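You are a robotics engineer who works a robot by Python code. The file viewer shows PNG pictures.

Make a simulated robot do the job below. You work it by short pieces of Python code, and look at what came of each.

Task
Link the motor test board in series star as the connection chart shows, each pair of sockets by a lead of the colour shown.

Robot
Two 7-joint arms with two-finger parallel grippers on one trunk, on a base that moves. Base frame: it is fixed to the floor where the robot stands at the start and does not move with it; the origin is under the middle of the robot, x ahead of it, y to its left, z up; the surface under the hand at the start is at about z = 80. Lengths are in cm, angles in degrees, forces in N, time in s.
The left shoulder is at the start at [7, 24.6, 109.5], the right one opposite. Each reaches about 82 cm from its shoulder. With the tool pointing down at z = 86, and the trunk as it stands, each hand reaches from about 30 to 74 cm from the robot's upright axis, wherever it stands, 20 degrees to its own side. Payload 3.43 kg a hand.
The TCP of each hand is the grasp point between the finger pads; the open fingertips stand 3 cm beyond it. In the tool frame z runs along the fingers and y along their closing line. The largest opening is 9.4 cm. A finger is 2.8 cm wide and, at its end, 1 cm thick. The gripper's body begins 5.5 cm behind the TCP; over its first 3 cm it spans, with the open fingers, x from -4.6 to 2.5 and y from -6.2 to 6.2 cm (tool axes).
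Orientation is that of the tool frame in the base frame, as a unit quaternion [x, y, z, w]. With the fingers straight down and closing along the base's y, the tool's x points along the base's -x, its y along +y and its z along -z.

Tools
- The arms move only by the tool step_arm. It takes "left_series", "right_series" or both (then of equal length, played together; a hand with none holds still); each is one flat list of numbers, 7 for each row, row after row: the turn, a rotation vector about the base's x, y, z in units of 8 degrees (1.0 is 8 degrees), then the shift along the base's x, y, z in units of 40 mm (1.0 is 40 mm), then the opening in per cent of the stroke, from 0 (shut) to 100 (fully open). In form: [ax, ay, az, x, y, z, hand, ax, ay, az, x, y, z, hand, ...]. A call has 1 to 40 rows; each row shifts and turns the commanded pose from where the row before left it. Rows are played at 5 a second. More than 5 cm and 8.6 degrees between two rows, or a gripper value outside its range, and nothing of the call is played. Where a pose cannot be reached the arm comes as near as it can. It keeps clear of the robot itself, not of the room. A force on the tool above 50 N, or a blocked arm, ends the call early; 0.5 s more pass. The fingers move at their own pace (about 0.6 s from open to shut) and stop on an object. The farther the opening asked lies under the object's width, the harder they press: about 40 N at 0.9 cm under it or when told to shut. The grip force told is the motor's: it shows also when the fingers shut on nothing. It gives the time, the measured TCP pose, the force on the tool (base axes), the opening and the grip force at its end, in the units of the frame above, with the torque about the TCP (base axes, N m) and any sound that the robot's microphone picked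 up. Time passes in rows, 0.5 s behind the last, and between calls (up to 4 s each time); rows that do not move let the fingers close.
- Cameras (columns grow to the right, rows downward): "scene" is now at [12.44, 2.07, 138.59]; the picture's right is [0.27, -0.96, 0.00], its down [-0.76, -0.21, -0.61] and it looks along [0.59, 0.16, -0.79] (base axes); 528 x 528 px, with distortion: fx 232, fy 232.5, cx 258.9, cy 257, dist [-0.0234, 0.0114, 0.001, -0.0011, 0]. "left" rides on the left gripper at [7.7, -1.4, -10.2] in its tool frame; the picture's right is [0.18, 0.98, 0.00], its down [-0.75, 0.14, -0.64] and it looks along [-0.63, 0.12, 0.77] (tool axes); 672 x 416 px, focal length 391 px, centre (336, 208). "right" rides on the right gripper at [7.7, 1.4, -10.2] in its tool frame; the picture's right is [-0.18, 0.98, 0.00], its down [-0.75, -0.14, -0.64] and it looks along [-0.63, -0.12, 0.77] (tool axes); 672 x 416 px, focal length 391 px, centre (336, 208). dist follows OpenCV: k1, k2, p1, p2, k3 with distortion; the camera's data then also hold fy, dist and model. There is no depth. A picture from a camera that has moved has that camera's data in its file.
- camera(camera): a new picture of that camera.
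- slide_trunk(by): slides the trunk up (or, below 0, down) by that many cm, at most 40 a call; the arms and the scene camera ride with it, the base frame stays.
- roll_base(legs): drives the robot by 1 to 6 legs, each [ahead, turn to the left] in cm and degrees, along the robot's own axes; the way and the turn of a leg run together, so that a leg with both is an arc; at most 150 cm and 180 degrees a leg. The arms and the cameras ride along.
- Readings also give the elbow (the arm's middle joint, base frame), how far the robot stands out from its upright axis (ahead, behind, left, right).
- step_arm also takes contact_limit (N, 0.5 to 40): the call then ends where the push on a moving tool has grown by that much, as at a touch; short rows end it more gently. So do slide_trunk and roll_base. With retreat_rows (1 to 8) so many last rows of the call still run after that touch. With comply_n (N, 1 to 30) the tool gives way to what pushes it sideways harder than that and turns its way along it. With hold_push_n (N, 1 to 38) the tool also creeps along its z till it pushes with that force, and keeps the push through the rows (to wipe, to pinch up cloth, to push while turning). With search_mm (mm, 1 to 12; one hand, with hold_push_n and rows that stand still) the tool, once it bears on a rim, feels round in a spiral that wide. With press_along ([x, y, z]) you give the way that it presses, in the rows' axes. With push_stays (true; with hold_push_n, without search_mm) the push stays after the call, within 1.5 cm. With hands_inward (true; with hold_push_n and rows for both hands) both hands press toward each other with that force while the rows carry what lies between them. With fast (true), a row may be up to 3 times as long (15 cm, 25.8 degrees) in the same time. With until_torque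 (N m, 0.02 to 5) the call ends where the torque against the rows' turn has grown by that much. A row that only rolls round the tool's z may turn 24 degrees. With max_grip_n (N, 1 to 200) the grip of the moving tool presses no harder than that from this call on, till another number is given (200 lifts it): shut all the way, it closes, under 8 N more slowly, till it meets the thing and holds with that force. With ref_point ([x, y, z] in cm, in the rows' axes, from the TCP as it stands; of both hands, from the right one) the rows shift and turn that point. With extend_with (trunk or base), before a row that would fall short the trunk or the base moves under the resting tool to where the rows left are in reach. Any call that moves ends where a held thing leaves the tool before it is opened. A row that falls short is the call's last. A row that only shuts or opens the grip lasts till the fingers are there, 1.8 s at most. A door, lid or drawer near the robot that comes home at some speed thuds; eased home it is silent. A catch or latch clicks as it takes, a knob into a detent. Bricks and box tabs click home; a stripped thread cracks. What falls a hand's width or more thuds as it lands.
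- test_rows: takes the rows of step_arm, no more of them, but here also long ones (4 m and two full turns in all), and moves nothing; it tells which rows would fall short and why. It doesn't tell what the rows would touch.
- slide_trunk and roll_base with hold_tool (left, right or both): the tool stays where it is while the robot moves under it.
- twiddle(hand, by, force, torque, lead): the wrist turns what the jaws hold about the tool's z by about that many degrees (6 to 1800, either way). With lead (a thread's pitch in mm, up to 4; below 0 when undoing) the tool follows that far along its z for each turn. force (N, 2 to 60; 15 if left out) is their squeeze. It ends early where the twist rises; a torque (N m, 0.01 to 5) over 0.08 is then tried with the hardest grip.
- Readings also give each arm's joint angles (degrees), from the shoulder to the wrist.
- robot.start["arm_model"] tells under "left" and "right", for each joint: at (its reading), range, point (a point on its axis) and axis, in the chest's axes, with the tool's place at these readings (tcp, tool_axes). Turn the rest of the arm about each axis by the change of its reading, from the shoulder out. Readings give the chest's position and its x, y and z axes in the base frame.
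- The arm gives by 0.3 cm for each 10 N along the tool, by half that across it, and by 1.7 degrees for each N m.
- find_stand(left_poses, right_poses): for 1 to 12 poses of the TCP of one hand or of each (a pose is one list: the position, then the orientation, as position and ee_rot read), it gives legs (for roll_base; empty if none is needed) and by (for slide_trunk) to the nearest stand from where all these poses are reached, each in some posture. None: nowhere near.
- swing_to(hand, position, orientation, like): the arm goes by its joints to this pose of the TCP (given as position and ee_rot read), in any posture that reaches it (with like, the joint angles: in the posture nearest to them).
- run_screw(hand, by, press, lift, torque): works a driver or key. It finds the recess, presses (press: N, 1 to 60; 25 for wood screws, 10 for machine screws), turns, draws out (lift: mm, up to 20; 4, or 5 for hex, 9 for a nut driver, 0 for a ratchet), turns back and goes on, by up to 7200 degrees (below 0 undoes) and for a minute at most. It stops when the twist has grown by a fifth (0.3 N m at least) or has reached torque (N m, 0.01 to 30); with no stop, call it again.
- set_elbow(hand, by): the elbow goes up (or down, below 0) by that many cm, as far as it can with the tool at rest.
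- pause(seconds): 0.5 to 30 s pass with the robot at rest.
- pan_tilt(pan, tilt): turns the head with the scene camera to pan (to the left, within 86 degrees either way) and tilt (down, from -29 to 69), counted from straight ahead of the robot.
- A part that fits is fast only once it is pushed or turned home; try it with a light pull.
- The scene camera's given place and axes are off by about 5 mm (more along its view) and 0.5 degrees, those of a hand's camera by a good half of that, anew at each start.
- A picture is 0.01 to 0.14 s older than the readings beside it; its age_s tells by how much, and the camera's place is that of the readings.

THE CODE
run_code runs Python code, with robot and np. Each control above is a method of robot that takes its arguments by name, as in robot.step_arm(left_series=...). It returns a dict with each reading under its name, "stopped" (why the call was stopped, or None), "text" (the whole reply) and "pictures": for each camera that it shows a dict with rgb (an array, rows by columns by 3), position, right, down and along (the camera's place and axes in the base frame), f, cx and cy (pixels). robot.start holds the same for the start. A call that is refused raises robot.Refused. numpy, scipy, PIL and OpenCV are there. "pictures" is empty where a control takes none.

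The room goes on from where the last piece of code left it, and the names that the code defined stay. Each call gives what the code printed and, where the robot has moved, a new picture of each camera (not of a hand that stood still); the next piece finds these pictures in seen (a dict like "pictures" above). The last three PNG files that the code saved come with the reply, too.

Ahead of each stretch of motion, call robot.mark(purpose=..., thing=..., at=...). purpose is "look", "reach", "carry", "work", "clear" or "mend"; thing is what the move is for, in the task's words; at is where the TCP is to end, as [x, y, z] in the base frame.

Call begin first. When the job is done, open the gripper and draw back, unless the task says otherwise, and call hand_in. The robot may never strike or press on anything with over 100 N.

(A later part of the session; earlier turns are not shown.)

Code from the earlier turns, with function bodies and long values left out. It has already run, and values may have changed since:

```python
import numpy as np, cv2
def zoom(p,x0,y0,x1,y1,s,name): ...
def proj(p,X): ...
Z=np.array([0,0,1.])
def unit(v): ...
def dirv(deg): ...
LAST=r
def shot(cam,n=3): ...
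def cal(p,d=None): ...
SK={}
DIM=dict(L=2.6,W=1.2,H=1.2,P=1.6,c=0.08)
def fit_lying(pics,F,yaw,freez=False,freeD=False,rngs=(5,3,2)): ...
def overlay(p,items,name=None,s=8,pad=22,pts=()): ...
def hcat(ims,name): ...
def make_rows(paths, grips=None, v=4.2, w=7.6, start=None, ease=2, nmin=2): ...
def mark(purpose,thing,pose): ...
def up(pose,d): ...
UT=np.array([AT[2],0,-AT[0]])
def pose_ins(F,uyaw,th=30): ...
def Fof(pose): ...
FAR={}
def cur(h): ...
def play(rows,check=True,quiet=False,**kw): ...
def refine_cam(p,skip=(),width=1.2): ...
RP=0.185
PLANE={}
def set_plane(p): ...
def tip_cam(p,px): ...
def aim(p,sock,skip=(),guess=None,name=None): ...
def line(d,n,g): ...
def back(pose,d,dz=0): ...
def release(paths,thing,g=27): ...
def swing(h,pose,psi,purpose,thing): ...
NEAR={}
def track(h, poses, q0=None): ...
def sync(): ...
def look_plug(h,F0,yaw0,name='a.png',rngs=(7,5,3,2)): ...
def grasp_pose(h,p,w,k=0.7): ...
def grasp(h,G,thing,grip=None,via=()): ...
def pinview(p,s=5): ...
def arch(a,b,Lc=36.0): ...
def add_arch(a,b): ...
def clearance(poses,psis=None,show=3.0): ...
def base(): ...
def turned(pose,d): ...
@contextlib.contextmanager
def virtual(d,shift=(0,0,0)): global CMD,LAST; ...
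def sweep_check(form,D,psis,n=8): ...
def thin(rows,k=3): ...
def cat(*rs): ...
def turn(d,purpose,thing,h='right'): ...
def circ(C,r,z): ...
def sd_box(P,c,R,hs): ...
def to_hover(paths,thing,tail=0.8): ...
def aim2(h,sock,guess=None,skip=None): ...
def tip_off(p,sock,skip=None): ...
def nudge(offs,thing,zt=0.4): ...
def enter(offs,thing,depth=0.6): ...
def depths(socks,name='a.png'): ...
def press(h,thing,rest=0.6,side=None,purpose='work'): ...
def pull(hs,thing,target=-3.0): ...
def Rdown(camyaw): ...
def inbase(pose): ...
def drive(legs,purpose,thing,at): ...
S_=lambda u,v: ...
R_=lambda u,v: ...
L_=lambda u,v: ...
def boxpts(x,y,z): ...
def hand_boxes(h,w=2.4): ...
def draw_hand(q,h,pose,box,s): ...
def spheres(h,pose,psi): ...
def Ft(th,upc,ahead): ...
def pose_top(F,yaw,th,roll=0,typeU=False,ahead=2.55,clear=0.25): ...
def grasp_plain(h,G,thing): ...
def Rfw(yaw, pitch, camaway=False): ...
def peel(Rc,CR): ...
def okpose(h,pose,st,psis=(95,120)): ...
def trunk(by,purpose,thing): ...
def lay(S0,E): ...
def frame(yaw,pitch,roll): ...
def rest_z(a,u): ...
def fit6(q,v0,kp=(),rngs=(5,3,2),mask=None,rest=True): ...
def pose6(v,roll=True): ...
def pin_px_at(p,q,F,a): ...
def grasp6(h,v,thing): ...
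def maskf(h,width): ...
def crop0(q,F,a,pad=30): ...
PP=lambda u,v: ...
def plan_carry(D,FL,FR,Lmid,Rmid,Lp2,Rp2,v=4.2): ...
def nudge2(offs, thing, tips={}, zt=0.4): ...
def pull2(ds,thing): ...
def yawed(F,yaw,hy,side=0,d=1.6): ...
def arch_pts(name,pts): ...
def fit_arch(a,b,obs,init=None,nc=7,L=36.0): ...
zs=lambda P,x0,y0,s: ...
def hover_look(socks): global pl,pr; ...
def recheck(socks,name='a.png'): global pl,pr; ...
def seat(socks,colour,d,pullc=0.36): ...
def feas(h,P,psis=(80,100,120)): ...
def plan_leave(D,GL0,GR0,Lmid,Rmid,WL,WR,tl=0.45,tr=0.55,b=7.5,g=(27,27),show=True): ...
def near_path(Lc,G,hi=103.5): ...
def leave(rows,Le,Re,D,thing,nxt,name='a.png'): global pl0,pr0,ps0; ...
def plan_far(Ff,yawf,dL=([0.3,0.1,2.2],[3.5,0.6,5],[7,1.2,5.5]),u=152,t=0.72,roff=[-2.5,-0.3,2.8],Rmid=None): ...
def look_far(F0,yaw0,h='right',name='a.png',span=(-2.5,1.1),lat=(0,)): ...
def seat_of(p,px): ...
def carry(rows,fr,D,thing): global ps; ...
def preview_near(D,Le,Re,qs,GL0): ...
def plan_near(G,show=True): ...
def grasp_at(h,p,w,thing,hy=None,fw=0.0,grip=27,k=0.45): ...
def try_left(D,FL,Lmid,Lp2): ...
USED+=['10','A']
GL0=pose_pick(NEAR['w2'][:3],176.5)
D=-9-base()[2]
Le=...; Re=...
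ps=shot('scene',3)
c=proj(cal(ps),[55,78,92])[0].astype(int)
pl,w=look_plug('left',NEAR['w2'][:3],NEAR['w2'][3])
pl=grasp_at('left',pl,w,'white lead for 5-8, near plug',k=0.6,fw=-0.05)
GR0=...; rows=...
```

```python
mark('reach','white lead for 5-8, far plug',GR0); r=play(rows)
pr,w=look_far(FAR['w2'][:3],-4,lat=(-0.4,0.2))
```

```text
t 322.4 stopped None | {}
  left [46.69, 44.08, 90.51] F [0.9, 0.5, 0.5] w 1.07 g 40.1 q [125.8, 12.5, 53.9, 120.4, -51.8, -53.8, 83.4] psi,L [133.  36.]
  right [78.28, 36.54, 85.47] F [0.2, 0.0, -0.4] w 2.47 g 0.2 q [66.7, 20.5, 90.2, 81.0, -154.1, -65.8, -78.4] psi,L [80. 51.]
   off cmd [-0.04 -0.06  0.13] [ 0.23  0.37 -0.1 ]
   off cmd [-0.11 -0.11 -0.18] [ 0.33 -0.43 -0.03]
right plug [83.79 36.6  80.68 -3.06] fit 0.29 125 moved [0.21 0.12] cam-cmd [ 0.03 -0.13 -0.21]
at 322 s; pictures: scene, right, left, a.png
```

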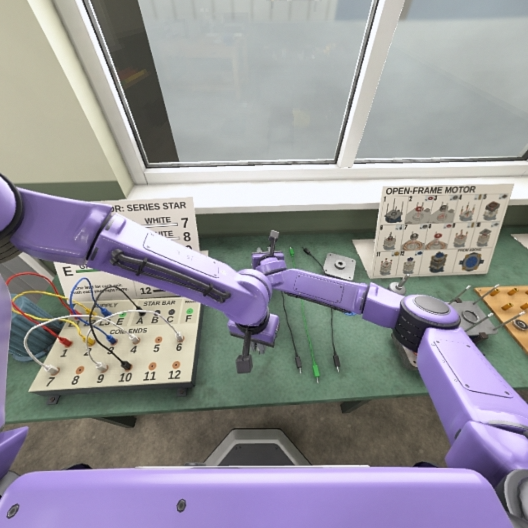

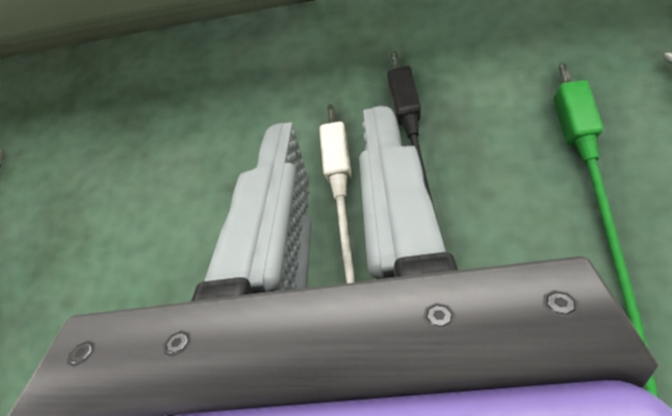

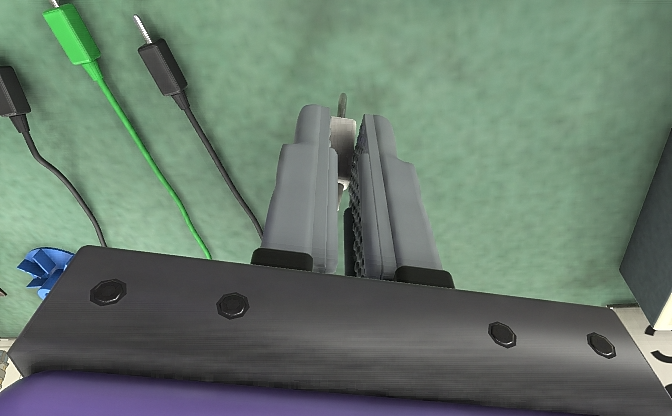

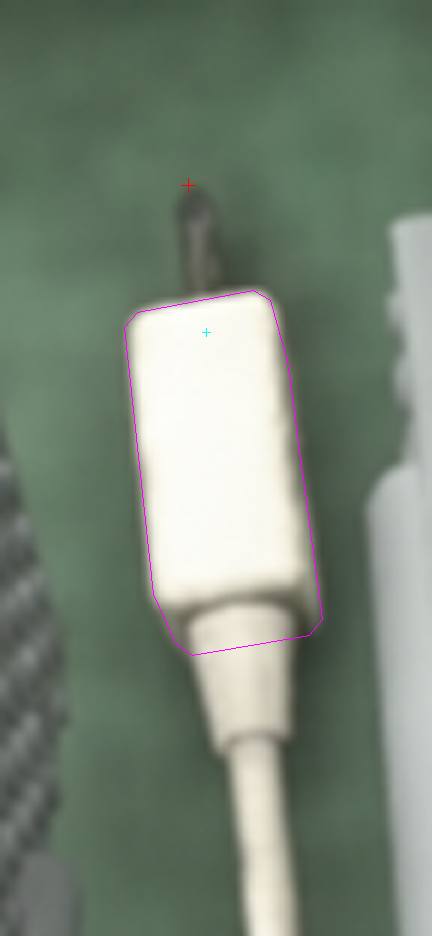

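```python
cr=cal(pr)
for k in ('b2','g'):
    ww,m,n=fit_lying([cr],FAR[k][:3],FAR[k][3],rngs=(7,5,3,2)); print(k,ww[:4].round(2),round(m,2),n)
pr=grasp_at('right',pr,w,'white lead for 5-8, far plug',k=0.6,fw=-0.05)
cs=cal(ps); c=proj(cs,[55,78,92])[0].astype(int); x0,y0=max(c[0]-100,0),c[1]-80
fit_arch('10','A',[(cs,zs([(560,565),(510,520),(450,470),(415,400),(412,330),(440,262),(480,212),(520,196),(560,210),(620,272)],x0,y0,5))])
fit_arch('9','6',[(cs,zs([(425,565),(395,505),(395,440),(430,390),(500,350),(570,325),(650,316),(740,330),(790,365),(830,415)],x0,y0,5))])
with virtual(30-base()[2]):
    for u in (-50,-35,-20,-5):
        print(u,feas('right',pose_ins(SK['5'],u))); clearance({'right':[pose_ins(SK['5']+[0,0,z],u) for z in (0,2,4)]+[pose_ins(SK['5']+[1.2,-.4,7],u),pose_ins(SK['5']+[2.2,-.8,11],u)],'left':[pose_ins(SK['8'],170)]*5},{'left':100,'right':90})
```

```text
b2 [85.95 32.84 80.7  -2.61] 0.32 124
g [82.98 25.72 80.7  -6.23] 0.26 143
t 323.9 stopped None | {}
  right [80.11, 36.91, 82.86] F [-0.7, 0.6, -0.6] w 1.09 g 39.6 q [66.3, 16.6, 87.4, 72.4, -157.5, -58.9, -78.2] psi,L [82. 54.]
   off cmd [0.01 0.03 0.01] [ 0.39 -0.27 -0.15]
   z cmd/read/cam 82.85 82.86 82.78
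10 A res 0.12 len 36.0
[[47.7, 74.9, 88.8], [47.9, 74.8, 92.4], [48.3, 75.2, 96.0], [49.4, 75.9, 99.4], [51.9, 76.2, 101.9], [55.3, 75.6, 103.0], [58.7, 75.0, 102.0], [60.9, 74.7, 99.3], [61.6, 74.6, 95.7], [61.6, 74.3, 92.1]]
9 6 res 0.12 len 36.0
[[48.3, 80.4, 88.8], [48.8, 80.1, 92.4], [49.6, 79.3, 95.8], [50.4, 77.7, 98.9], [51.4, 74.9, 101.0], [52.3, 71.4, 101.6], [52.9, 67.9, 100.9], [52.9, 65.0, 98.9], [52.3, 63.6, 95.7], [52.2, 63.3, 92.1]]
-50 8,10,12,L41
clear {'arms': (16.2, 2, 'body', 'finger'), 'r:plug6': (0.3, 0, 'fing2'), 'l:plug9': (2.4, 4, 'fing2'), 'l:plug7': (1.9, 0, 'fing2')} plug gap max 22.3
  arches {'r:9-6': (-0.4, 0, 'body')}
-35 8,10,12,L44
clear {'arms': (16.1, 2, 'body', 'finger'), 'r:plug6': (0.7, 0, 'fing2'), 'l:plug9': (2.4, 4, 'fing2'), 'l:plug7': (1.9, 0, 'fing2')} plug gap max 22.3
  arches {'r:9-6': (0.8, 1, 'body')}
-20 8,10,12,L47
clear {'arms': (15.4, 2, 'body', 'fing2'), 'r:plug6': (1.4, 0, 'fing2'), 'r:plug4': (3.0, 0, 'fing2'), 'l:plug9': (2.4, 4, 'fing2'), 'l:plug7': (1.9, 0, 'fing2')} plug gap max 22.3
  arches {'r:9-6': (2.0, 1, 'body')}
-5 8,10,12,L49
clear {'arms': (14.5, 0, 'body', 'body'), 'r:plug6': (2.2, 0, 'fing2'), 'r:plug4': (2.1, 0, 'fing2'), 'l:plug9': (2.4, 4, 'fing2'), 'l:plug7': (1.9, 0, 'fing2')} plug gap max 22.3
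  arches {'r:10-A': (1.4, 0, 'body')}
at 324 s; pictures: scene, right, a.png
```

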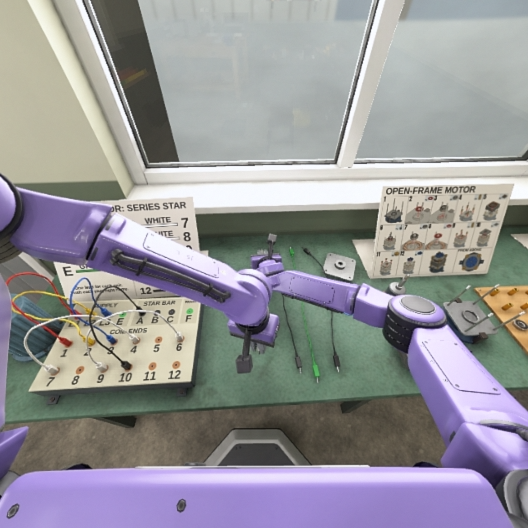

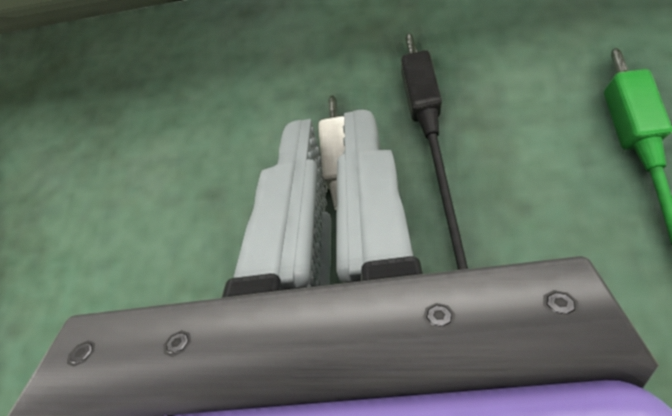

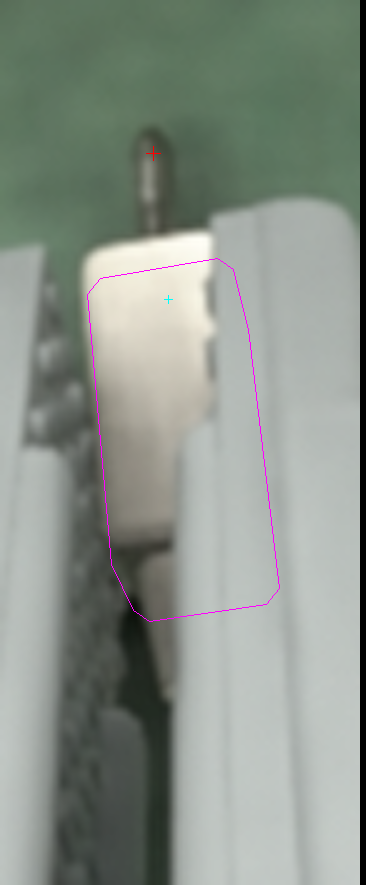

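```python
uL,uR=163,-27
FL=pose_ins([45.5,85,107],158); FR=pose_ins([57,67.5,107],uR)
HL=pose_ins(SK['8']+[0,0,2.4],uL); HR=pose_ins(SK['5']+[0,0,2.55],uR)
Lp2=[up(HL,[-2,0,9]),HL]; Rp2=[up(HR,[2.3,-0.8,9]),HR]
D=30-base()[2]
def mids(D,FL,FR):
    f=Fof(turned(FL,-D)); F0=Fof(cur('left')); g=Fof(turned(FR,-D)); G0=Fof(cur('right'))
    return [(F0+[.3,0,2.3],0.08),(F0+(f-F0)*[.35,.25,.45],0.4),(F0+(f-F0)*[.75,.65,.85],0.78)],[(G0+[-1.3,-0.1,2.3],0.05),(G0+(g-G0)*[.32,.3,.4],0.36),(G0+(g-G0)*[.72,.72,.78],0.76)]
rows,fr=plan_carry(D,FL,FR,*mids(D,FL,FR),Lp2,Rp2)
```

```text
formation [ 60.2  56.5 107. ] [ 58.   35.7 107. ] 16
every row is in reach
clear {'arms': (7.2, 4, 'block', 'wrist'), 'r:bench': (2.0, 0, 'fing2')} plug gap max 38.1
  arches {}
sweep {'l:10-A': (2.9, 22, 'pin')}
left [139.  64.  63. 125. -46. -74.  26.] -> [113.  56.  50. 123. -91. -44.  35.] 0.0 [110.  35.] [ 10. 103. 119.]
right [  92.   37.  110.   89.  -18. -122.  -21.] -> [  64.   37.  109.   97.  -51. -100.  -37.] 0.0 [72. 46.] [ 58.  30. 104.]
clear {'arms': (16.3, 8, 'fing2', 'fing2'), 'l:plug7': (1.6, 8, 'fing2'), 'r:plug6': (1.1, 8, 'fing2'), 'l:plug9': (2.8, 8, 'fing2')} plug gap max 21.0
  arches {'r:9-6': (1.4, 7, 'body')}
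at 324 s; pictures: scene
```

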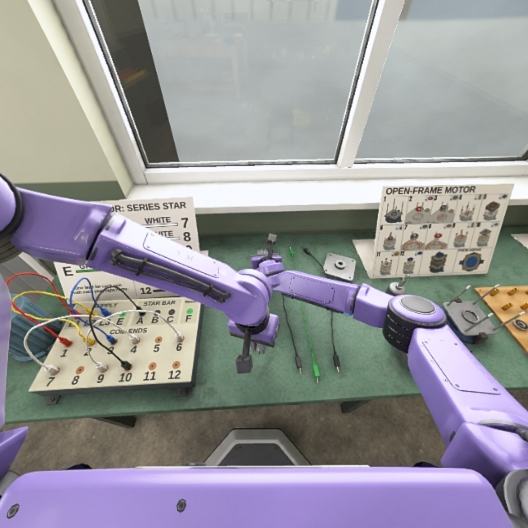

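```python
thing='white lead to sockets 8 and 5'
r=carry(rows,fr,D,thing)
```

```text
t 327.6 stopped None | {}
  left [59.15, 58.14, 110.7] F [-0.4, 0.1, 0.1] w 1.07 g 40.5 q [140.0, 63.1, 61.5, 124.7, -45.6, -74.1, 26.2] psi,L [104.  34.]
  right [58.56, 33.59, 110.61] F [-1.0, 0.3, -0.3] w 1.07 g 40.2 q [92.2, 37.3, 109.2, 89.4, -18.2, -122.0, -20.9] psi,L [77. 49.]
   off cmd [ 0.04 -0.25  0.08] [ 0.38 -0.36  0.14]
   off cmd [-0.36 -0.09 -0.01] [-0.06 -0.2  -0.2 ]
turn None [12.63 50.23 30.8 ] {'left': array([ 0.11, -0.1 , -0.01]), 'right': array([ 0.01, -0.2 , -0.03])}
at 330 s; pictures: scene, right, left, b.png
```

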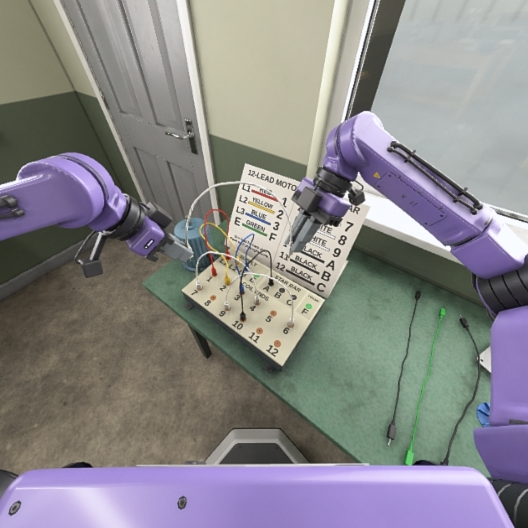

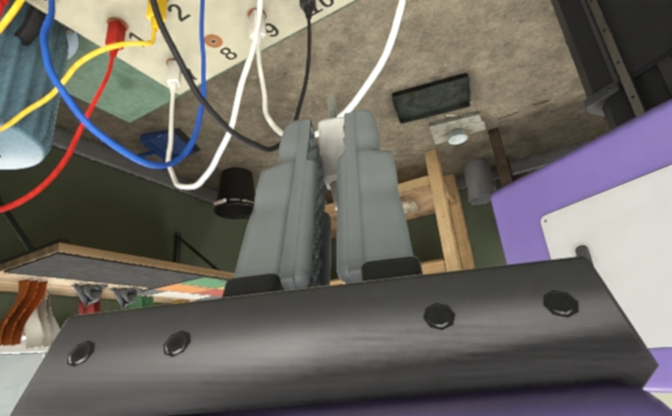

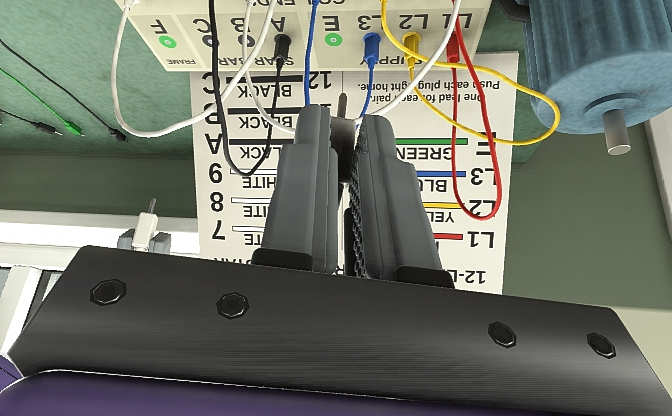

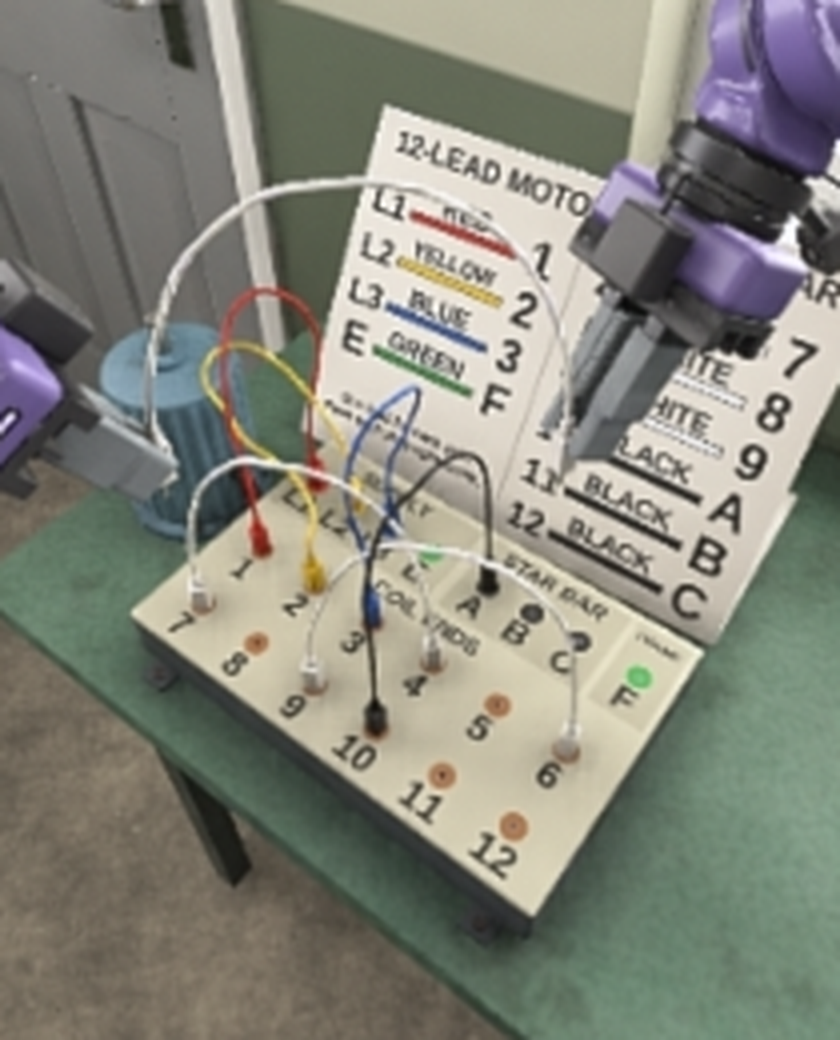

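```python
cs=cal(ps); cl=cal(shot('left',1)); cr=cal(shot('right',1)); c=proj(cs,[55,77,98])[0].astype(int); x0,y0=c[0]-100,max(c[1]-130,0)
fit_arch('9','6',[(cs,zs([(308,640),(315,600),(345,562),(390,546),(440,547),(500,563),(550,605),(573,660),(573,710)],x0,y0,4)),(cr,[(260,70),(266,112),(280,132),(345,113),(375,78),(394,35),(401,5)]),(cl,[(123,30),(114,80),(119,120),(140,135),(180,125),(225,93),(255,55),(272,10)])])
fit_arch('10','A',[(cs,zs([(374,690),(368,620),(372,550),(400,500),(440,468),(468,453),(488,480),(490,540)],x0,y0,4)),(cr,[(308,50),(303,95),(272,149),(245,139),(205,105),(175,55),(155,8)]),(cl,[(211,10),(216,80),(225,140),(243,173),(260,165),(272,120),(279,75)])])
_,p2=make_rows({'left':Lp2+[up(HL,[0,0,-2.4])],'right':Rp2+[up(HR,[0,0,-2.3])]},v=2); clearance(p2)
r=to_hover({'left':Lp2,'right':Rp2},thing)
O=hover_look({'left':'8','right':'5'})
```

```text
9 6 res 0.34 len 37.0
[[48.3, 80.4, 88.8], [48.3, 80.1, 92.5], [48.9, 79.4, 96.2], [50.1, 77.8, 99.2], [51.1, 75.0, 101.5], [51.7, 71.5, 102.7], [52.4, 68.0, 102.0], [52.8, 65.6, 99.3], [53.3, 64.4, 95.7], [53.3, 63.7, 92.1]]
10 A res 0.39 len 36.6
[[47.7, 74.9, 88.8], [48.0, 75.1, 92.5], [48.5, 75.5, 96.1], [49.5, 75.9, 99.7], [51.7, 76.0, 102.5], [55.2, 75.1, 103.4], [58.6, 74.7, 102.3], [60.8, 74.5, 99.5], [61.7, 74.5, 95.9], [61.8, 74.3, 92.2]]
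clear {'arms': (16.3, 13, 'fing2', 'fing2'), 'l:plug7': (1.5, 13, 'fing2'), 'r:plug6': (1.1, 13, 'fing2'), 'l:plug9': (2.8, 13, 'fing2')} plug gap max 21.0
  arches {'r:9-6': (0.8, 10, 'fing2')}
t 332.5 stopped None | {}
  left [46.87, 86.56, 91.08] F [0.0, 0.1, 0.3] w 1.07 g 39.6 q [117.8, 54.5, 49.9, 123.1, -85.1, -45.5, 33.1] psi,L [111.  35.]
  right [55.22, 67.38, 91.42] F [-0.2, -0.1, -0.3] w 1.07 g 39.7 q [68.4, 39.8, 107.7, 99.9, -47.6, -100.6, -34.3] psi,L [75. 45.]
   off cmd [ 0.06 -0.07 -0.12] [ 0.33  0.05 -0.19]
   off cmd [-0.15 -0.31  0.07] [-0.3  -0.11 -0.35]
left 8 rings ['8', '5', 'C'] e [-0.09  0.   -0.04 -0.   -0.07 -0.04] px [342.7  97.1] 10.5 tip-socket [ 0.04 -0.17  0.81] axis [ 0.003  0.005 -1.   ]
right 5 rings ['8', '12', '5'] e [ 0.09 -0.03 -0.06 -0.07 -0.05 -0.05] px [331.1  98.6] 7.9 tip-socket [-0.1  -0.29  0.93] axis [-0.002 -0.001 -1.   ]
at 333 s; pictures: scene, right, left, a.png
```

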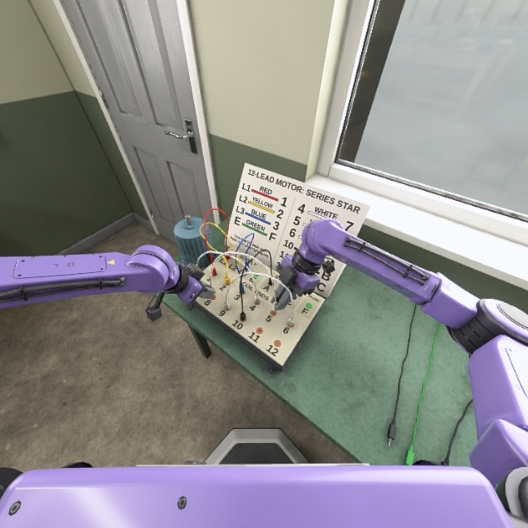

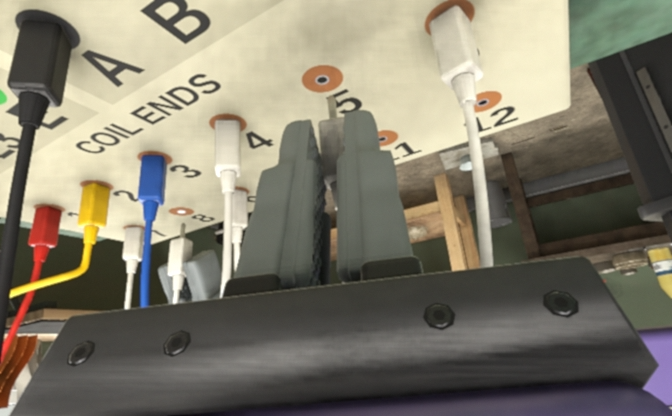

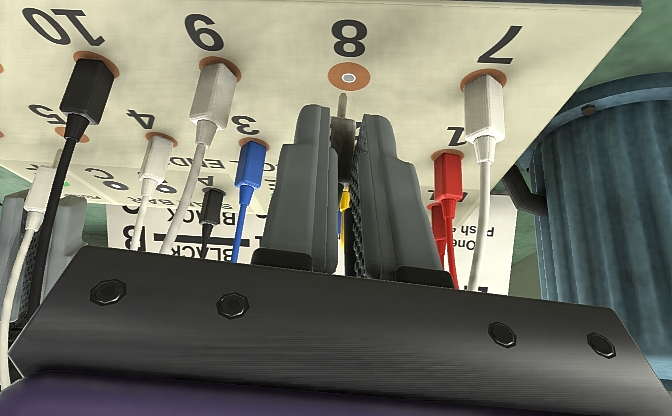

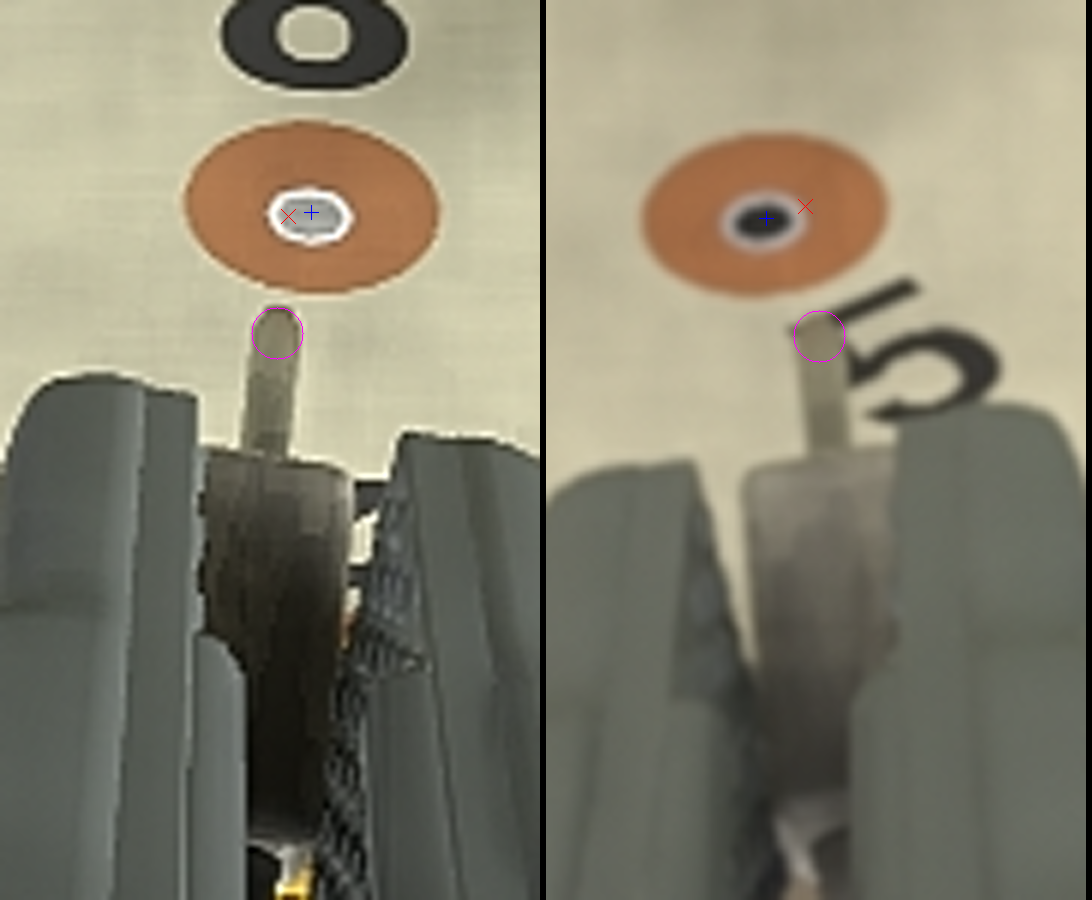

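```python
bias={'left':-0.03*dirv(uL)*-1*0,'right':-0.08*dirv(uR)}
r=nudge2({h:(o-bias[h])*[.8,.8,1] for h,o in O.items()},thing,zt=0.42)
O=recheck({'left':'8','right':'5'})
```

```text
left 8 [ 0.04 -0.04  0.51] ['8', '5', 'B', 'C']
right 5 [ 0.05 -0.01  0.35] ['8', '12', '5']
at 334 s; pictures: scene, right, a.png
```

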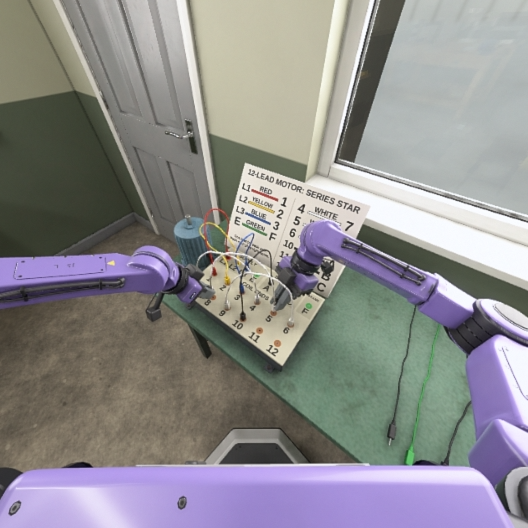

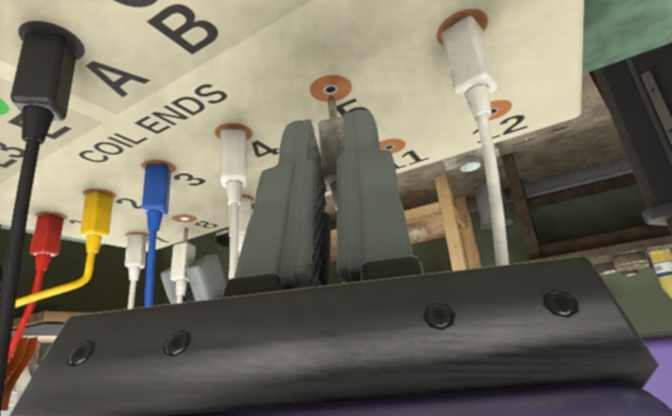

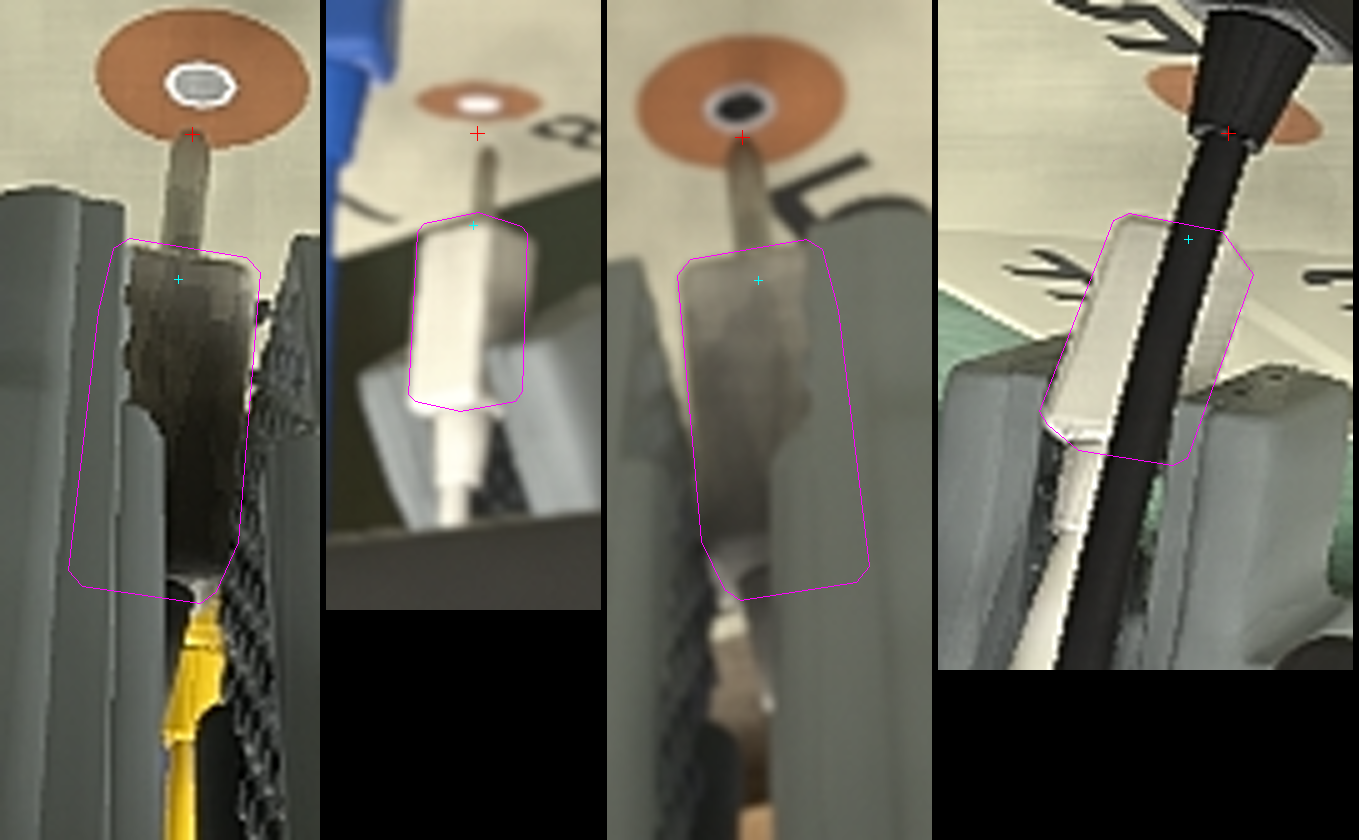

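```python
ol,ql,_=tip_off(pl,'8'); qr=refine_cam(pr,USED)[0]; T0=SK['8']+ol; ray=unit(T0+[0,0,RP]-ql['position']); u=unit(cur('left')[1]@UT); ims=[]
for back_,tilt in ((0.2,2),(0.3,3.5),(0.35,5)):
    a=unit(-Z*np.cos(np.radians(tilt))+u*np.sin(np.radians(tilt))); uu=unit(u-a*(u@a)); T2=T0-ray*back_; print((T2-SK['8']).round(2))
    ims.append(overlay(qr,[(T2-a*DIM['P'],a,uu)],s=10,pad=14))
a=unit(-Z*np.cos(np.radians(3.5))+u*np.sin(np.radians(3.5))); ims.append(overlay(ql,[(T0-ray*0.3-a*DIM['P'],a,unit(u-a*(u@a)))],s=6,pad=14))
hcat(ims,'a.png')
```

```text
[-0.12 -0.01  0.62]
[-0.2   0.    0.68]
[-0.24  0.01  0.71]
at 334 s; pictures: a.png
```

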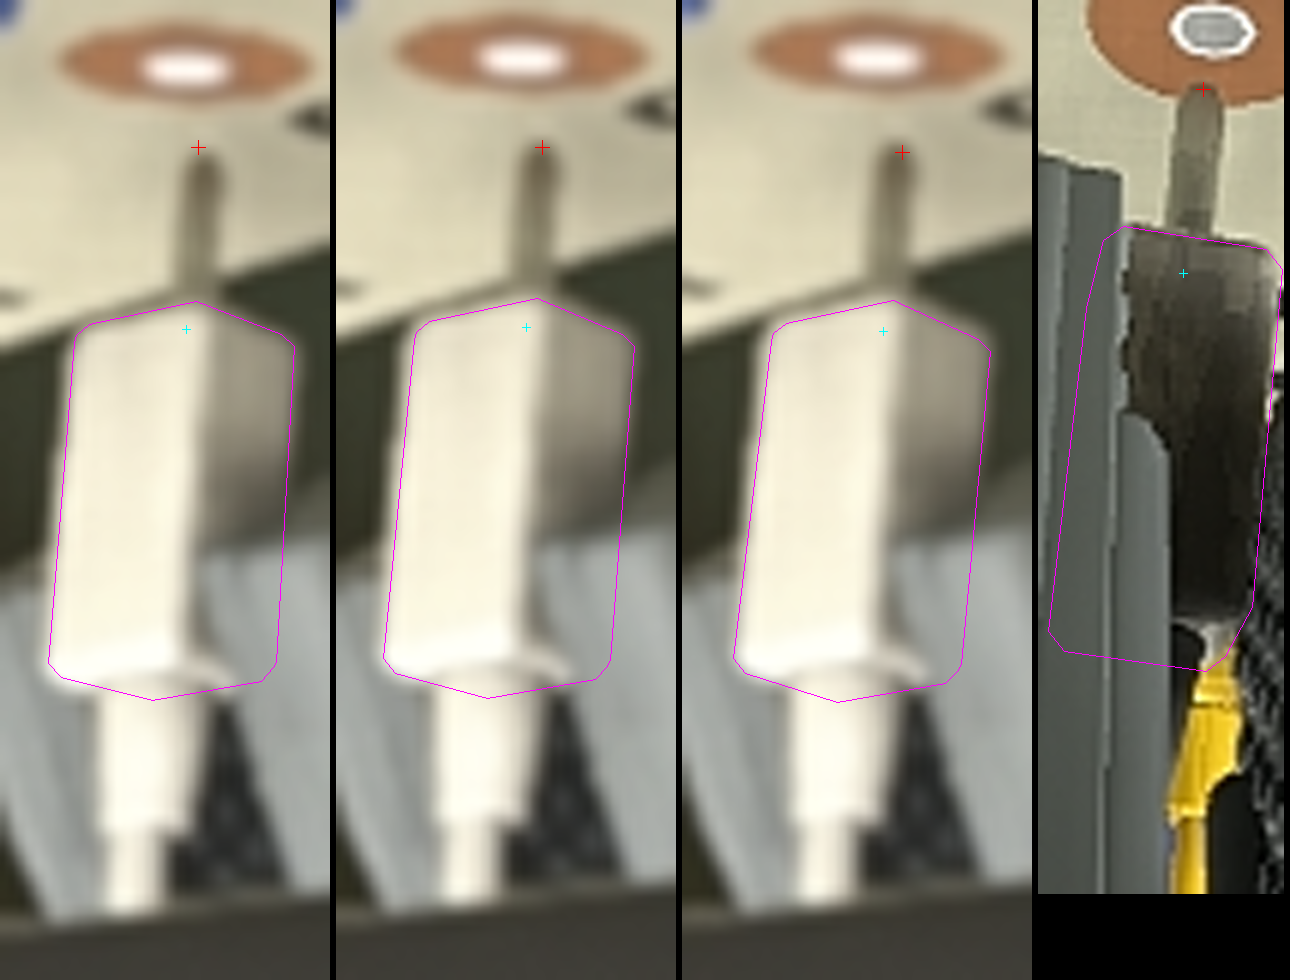

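```python
dist=np.linalg.norm(T0+[0,0,RP]-ql['position']); n_,d_=PLANE['left']; PLANE['left']=(n_,d_*(1-0.27/dist))
ol=tip_off(pl,'8')[0]; print(ol.round(2))
a=unit(-Z*np.cos(np.radians(2.5))+u*np.sin(np.radians(2.5)))
r=nudge2({'left':ol*[.8,.8,1]},thing,{'left':(SK['8']+ol,a)},zt=0.38)
O=recheck({'left':'8','right':'5'})
```

```text
[-0.18 -0.    0.67]
left 8 [-0.11 -0.03  0.43] ['8', 'B', 'C']
right 5 [0.01 0.12 0.35] ['8', '12', '5']
at 335 s; pictures: scene, left, a.png
```

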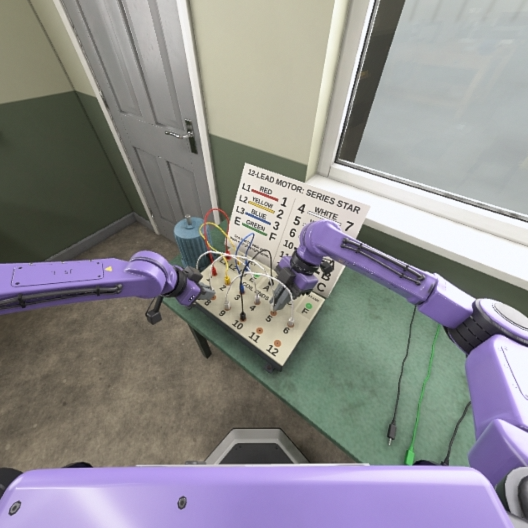

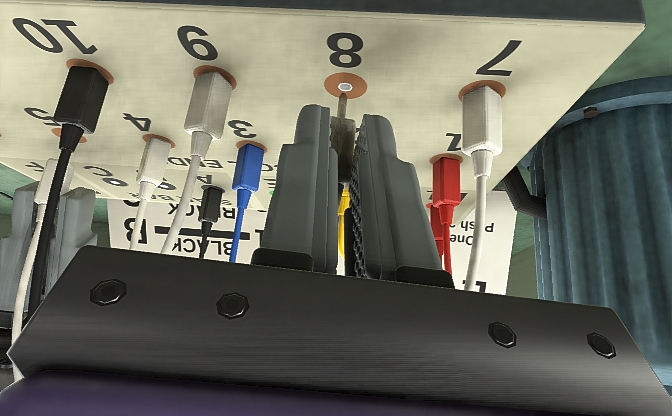

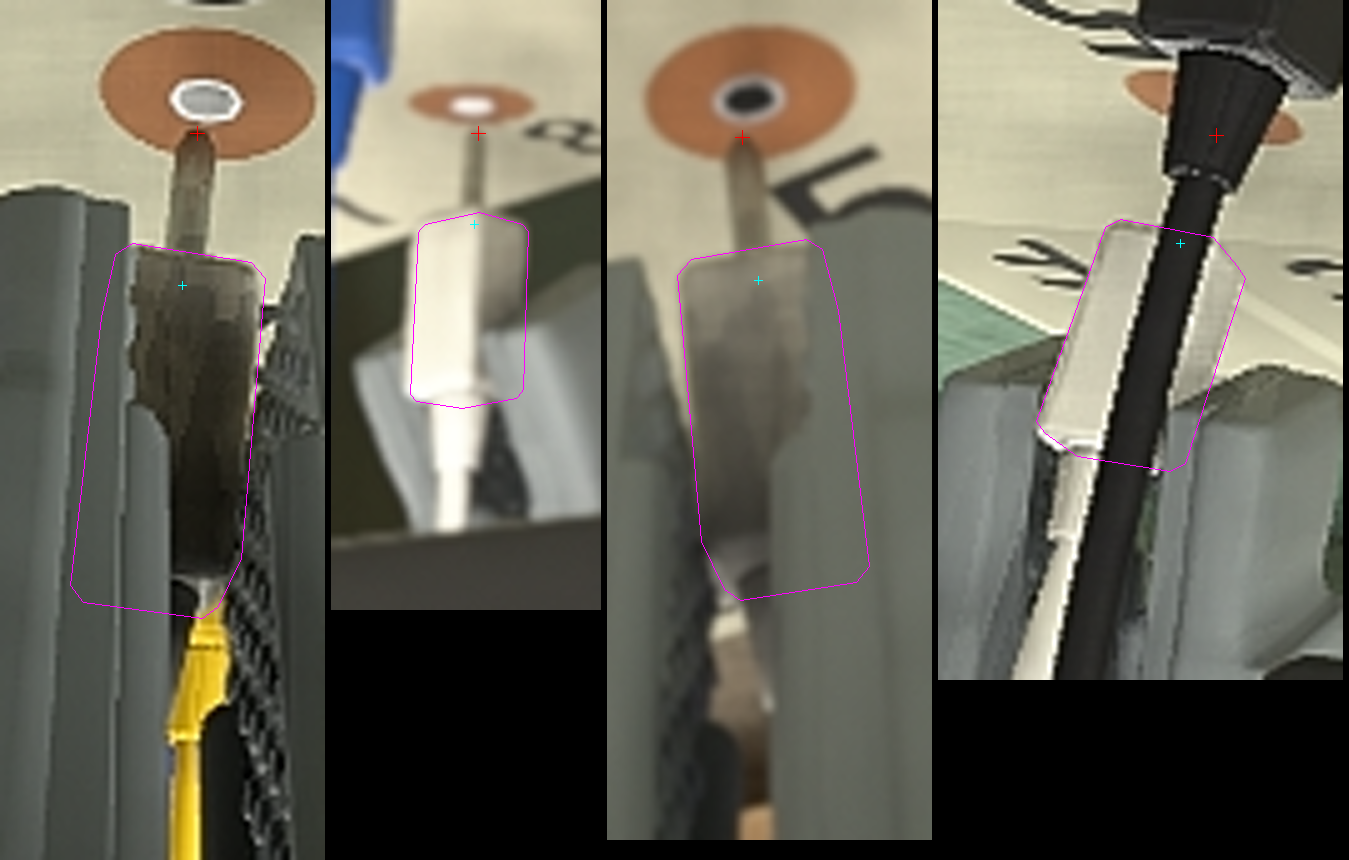

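```python
O={'left':np.array([-0.06,-0.04,0.40]),'right':np.array([0.04,0.08,0.36])}
r=enter(O,'white lead into sockets 8 and 5')
d=depths({'left':'8','right':'5'})
```

```text
t 336.7 stopped stopped in row 6 (left hand): the force on the tool changed by as much as was asked; the commanded pose now lies on the row's line, as far along as the tool got | {}
  left [46.8, 86.76, 89.55] F [-1.6, -0.1, -1.3] w 1.07 g 40.0 q [115.4, 55.7, 48.7, 123.4, -91.9, -41.0, 34.0] psi,L [111.  35.]
  right [55.28, 67.62, 90.03] F [-0.2, 0.3, 0.6] w 1.07 g 39.9 q [67.5, 39.2, 106.9, 98.7, -49.2, -99.1, -36.0] psi,L [75. 45.]
   off cmd [0. 0. 0.] [0. 0. 0.]
   off cmd [0. 0. 0.] [0. 0. 0.]
left 8 tip-socket [-0.04  0.01 -0.5 ] ['C']
right 5 tip-socket [-0.02  0.07 -0.44] ['8']
at 337 s; pictures: scene, right, left, a.png
```

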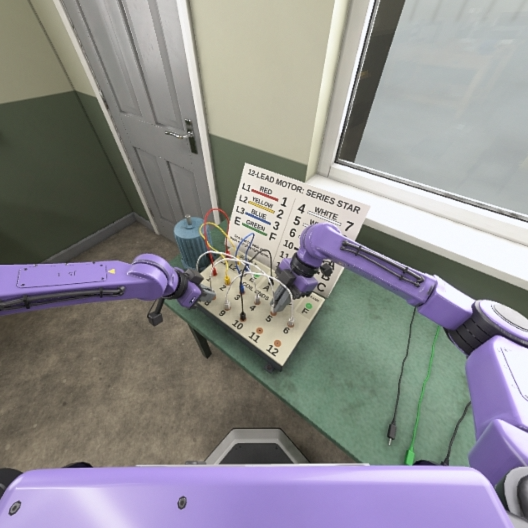

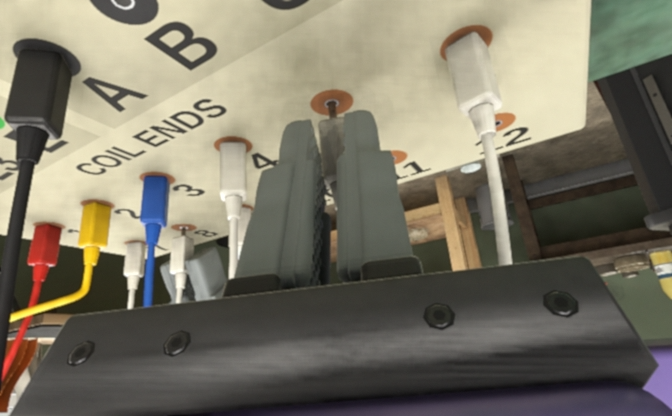

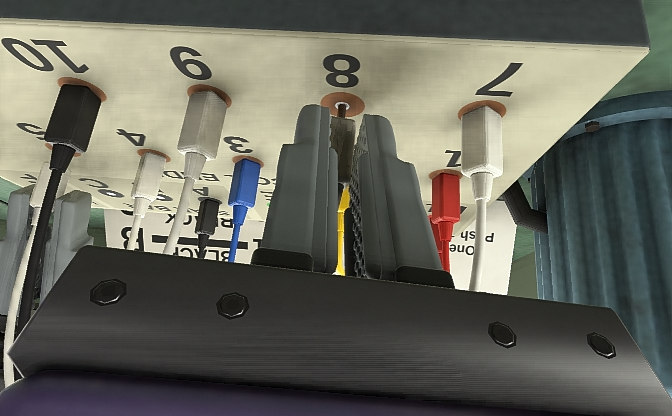

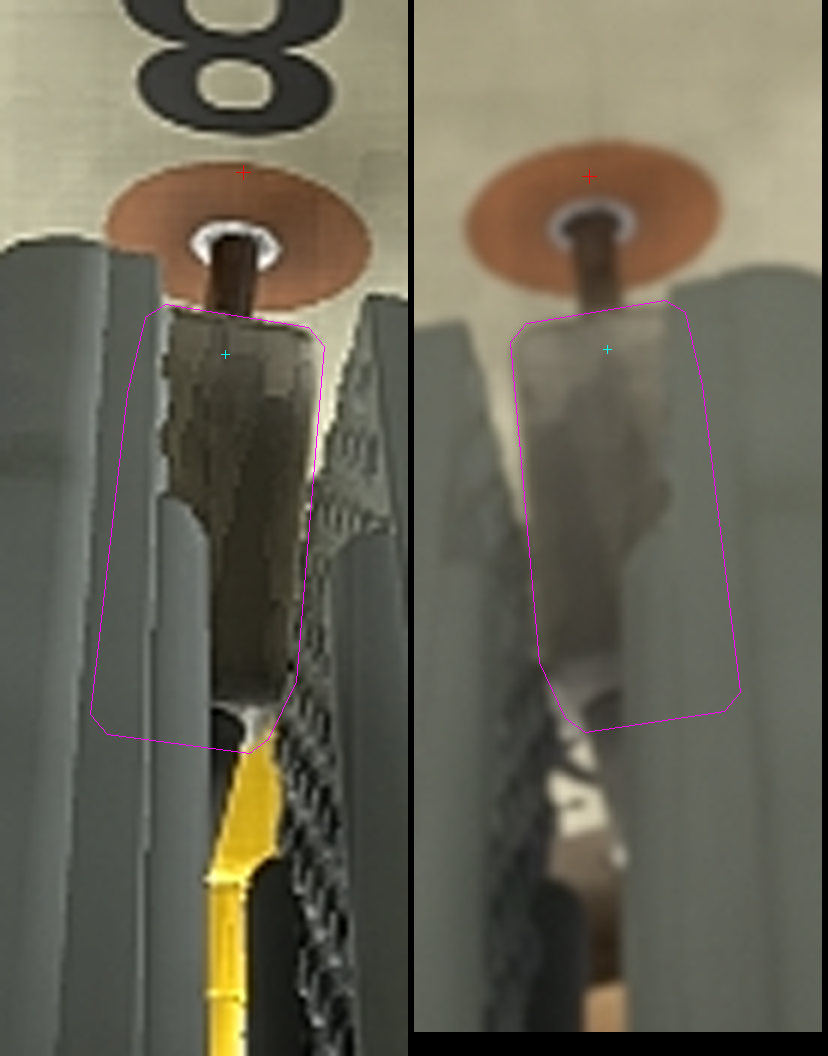

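```python
def seat(socks,colour,d,pullc=0.31):
    ok=True
    for h,s in socks.items():
        r=press(h,f'{colour} plug home in socket {s}',rest=1.38+d[h][2]); ok&=('snap' in r['text'])
    try: d=depths(socks)
    except Exception as e: print('no rings',e)
    if ok:
        r=pull2({h:float(np.clip(pullc+0.03*(LAST[h+'_contact_force'][2]-1.5),0.25,0.42)) for h in socks},colour+' lead')
        try: d=depths(socks)
        except Exception as e: print('no rings',e)
    return d
d=seat({'left':'8','right':'5'},'white',d)
```

```text
t 339.2 stopped stopped in row 10 (left hand): the force on the tool changed by as much as was asked; the commanded pose now lies on the row's line, as far along as the tool got | {'heard': 'snap'}
  left [46.72, 86.73, 88.67] F [-1.1, 0.1, 0.5] w 1.07 g 40.6 q [114.4, 55.6, 48.0, 123.1, -94.8, -38.9, 34.7] psi,L [111.  35.]
   off cmd [0. 0. 0.] [0. 0. 0.]
t 341.7 stopped stopped in row 10 (right hand): the force on the tool changed by as much as was asked; the commanded pose now lies on the row's line, as far along as the tool got | {'heard': 'snap'}
  right [55.41, 67.68, 89.01] F [-0.8, -3.7, 2.4] w 1.07 g 40.1 q [67.0, 39.0, 105.9, 97.8, -50.0, -97.6, -38.0] psi,L [75. 46.]
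   off cmd [0. 0. 0.] [0. 0. 0.]
left 8 tip-socket [-0.04  0.11 -1.34] ['C']
right 5 tip-socket [-0.02  0.11 -1.46] ['8']
t 342.6 stopped None | {}
  left [46.77, 86.71, 88.71] F [-2.2, -0.6, -5.4] w 1.07 g 40.2 q [114.8, 55.1, 47.8, 123.1, -93.9, -39.7, 34.9] psi,L [111.  35.]
  right [55.28, 67.94, 88.96] F [-1.0, -1.9, -4.3] w 1.07 g 39.8 q [67.6, 39.0, 105.3, 98.4, -50.5, -97.5, -36.9] psi,L [76. 45.]
   off cmd [ 0.05 -0.02 -0.3 ] [ 0.36  0.68 -0.04]
   off cmd [-0.13  0.26 -0.39] [-0.54 -0.81 -0.4 ]
left 8 tip-socket [-0.11  0.07 -1.29] ['C']
right 5 tip-socket [ 0.05  0.1  -1.48] []
at 343 s; pictures: scene, right, left, a.png
```

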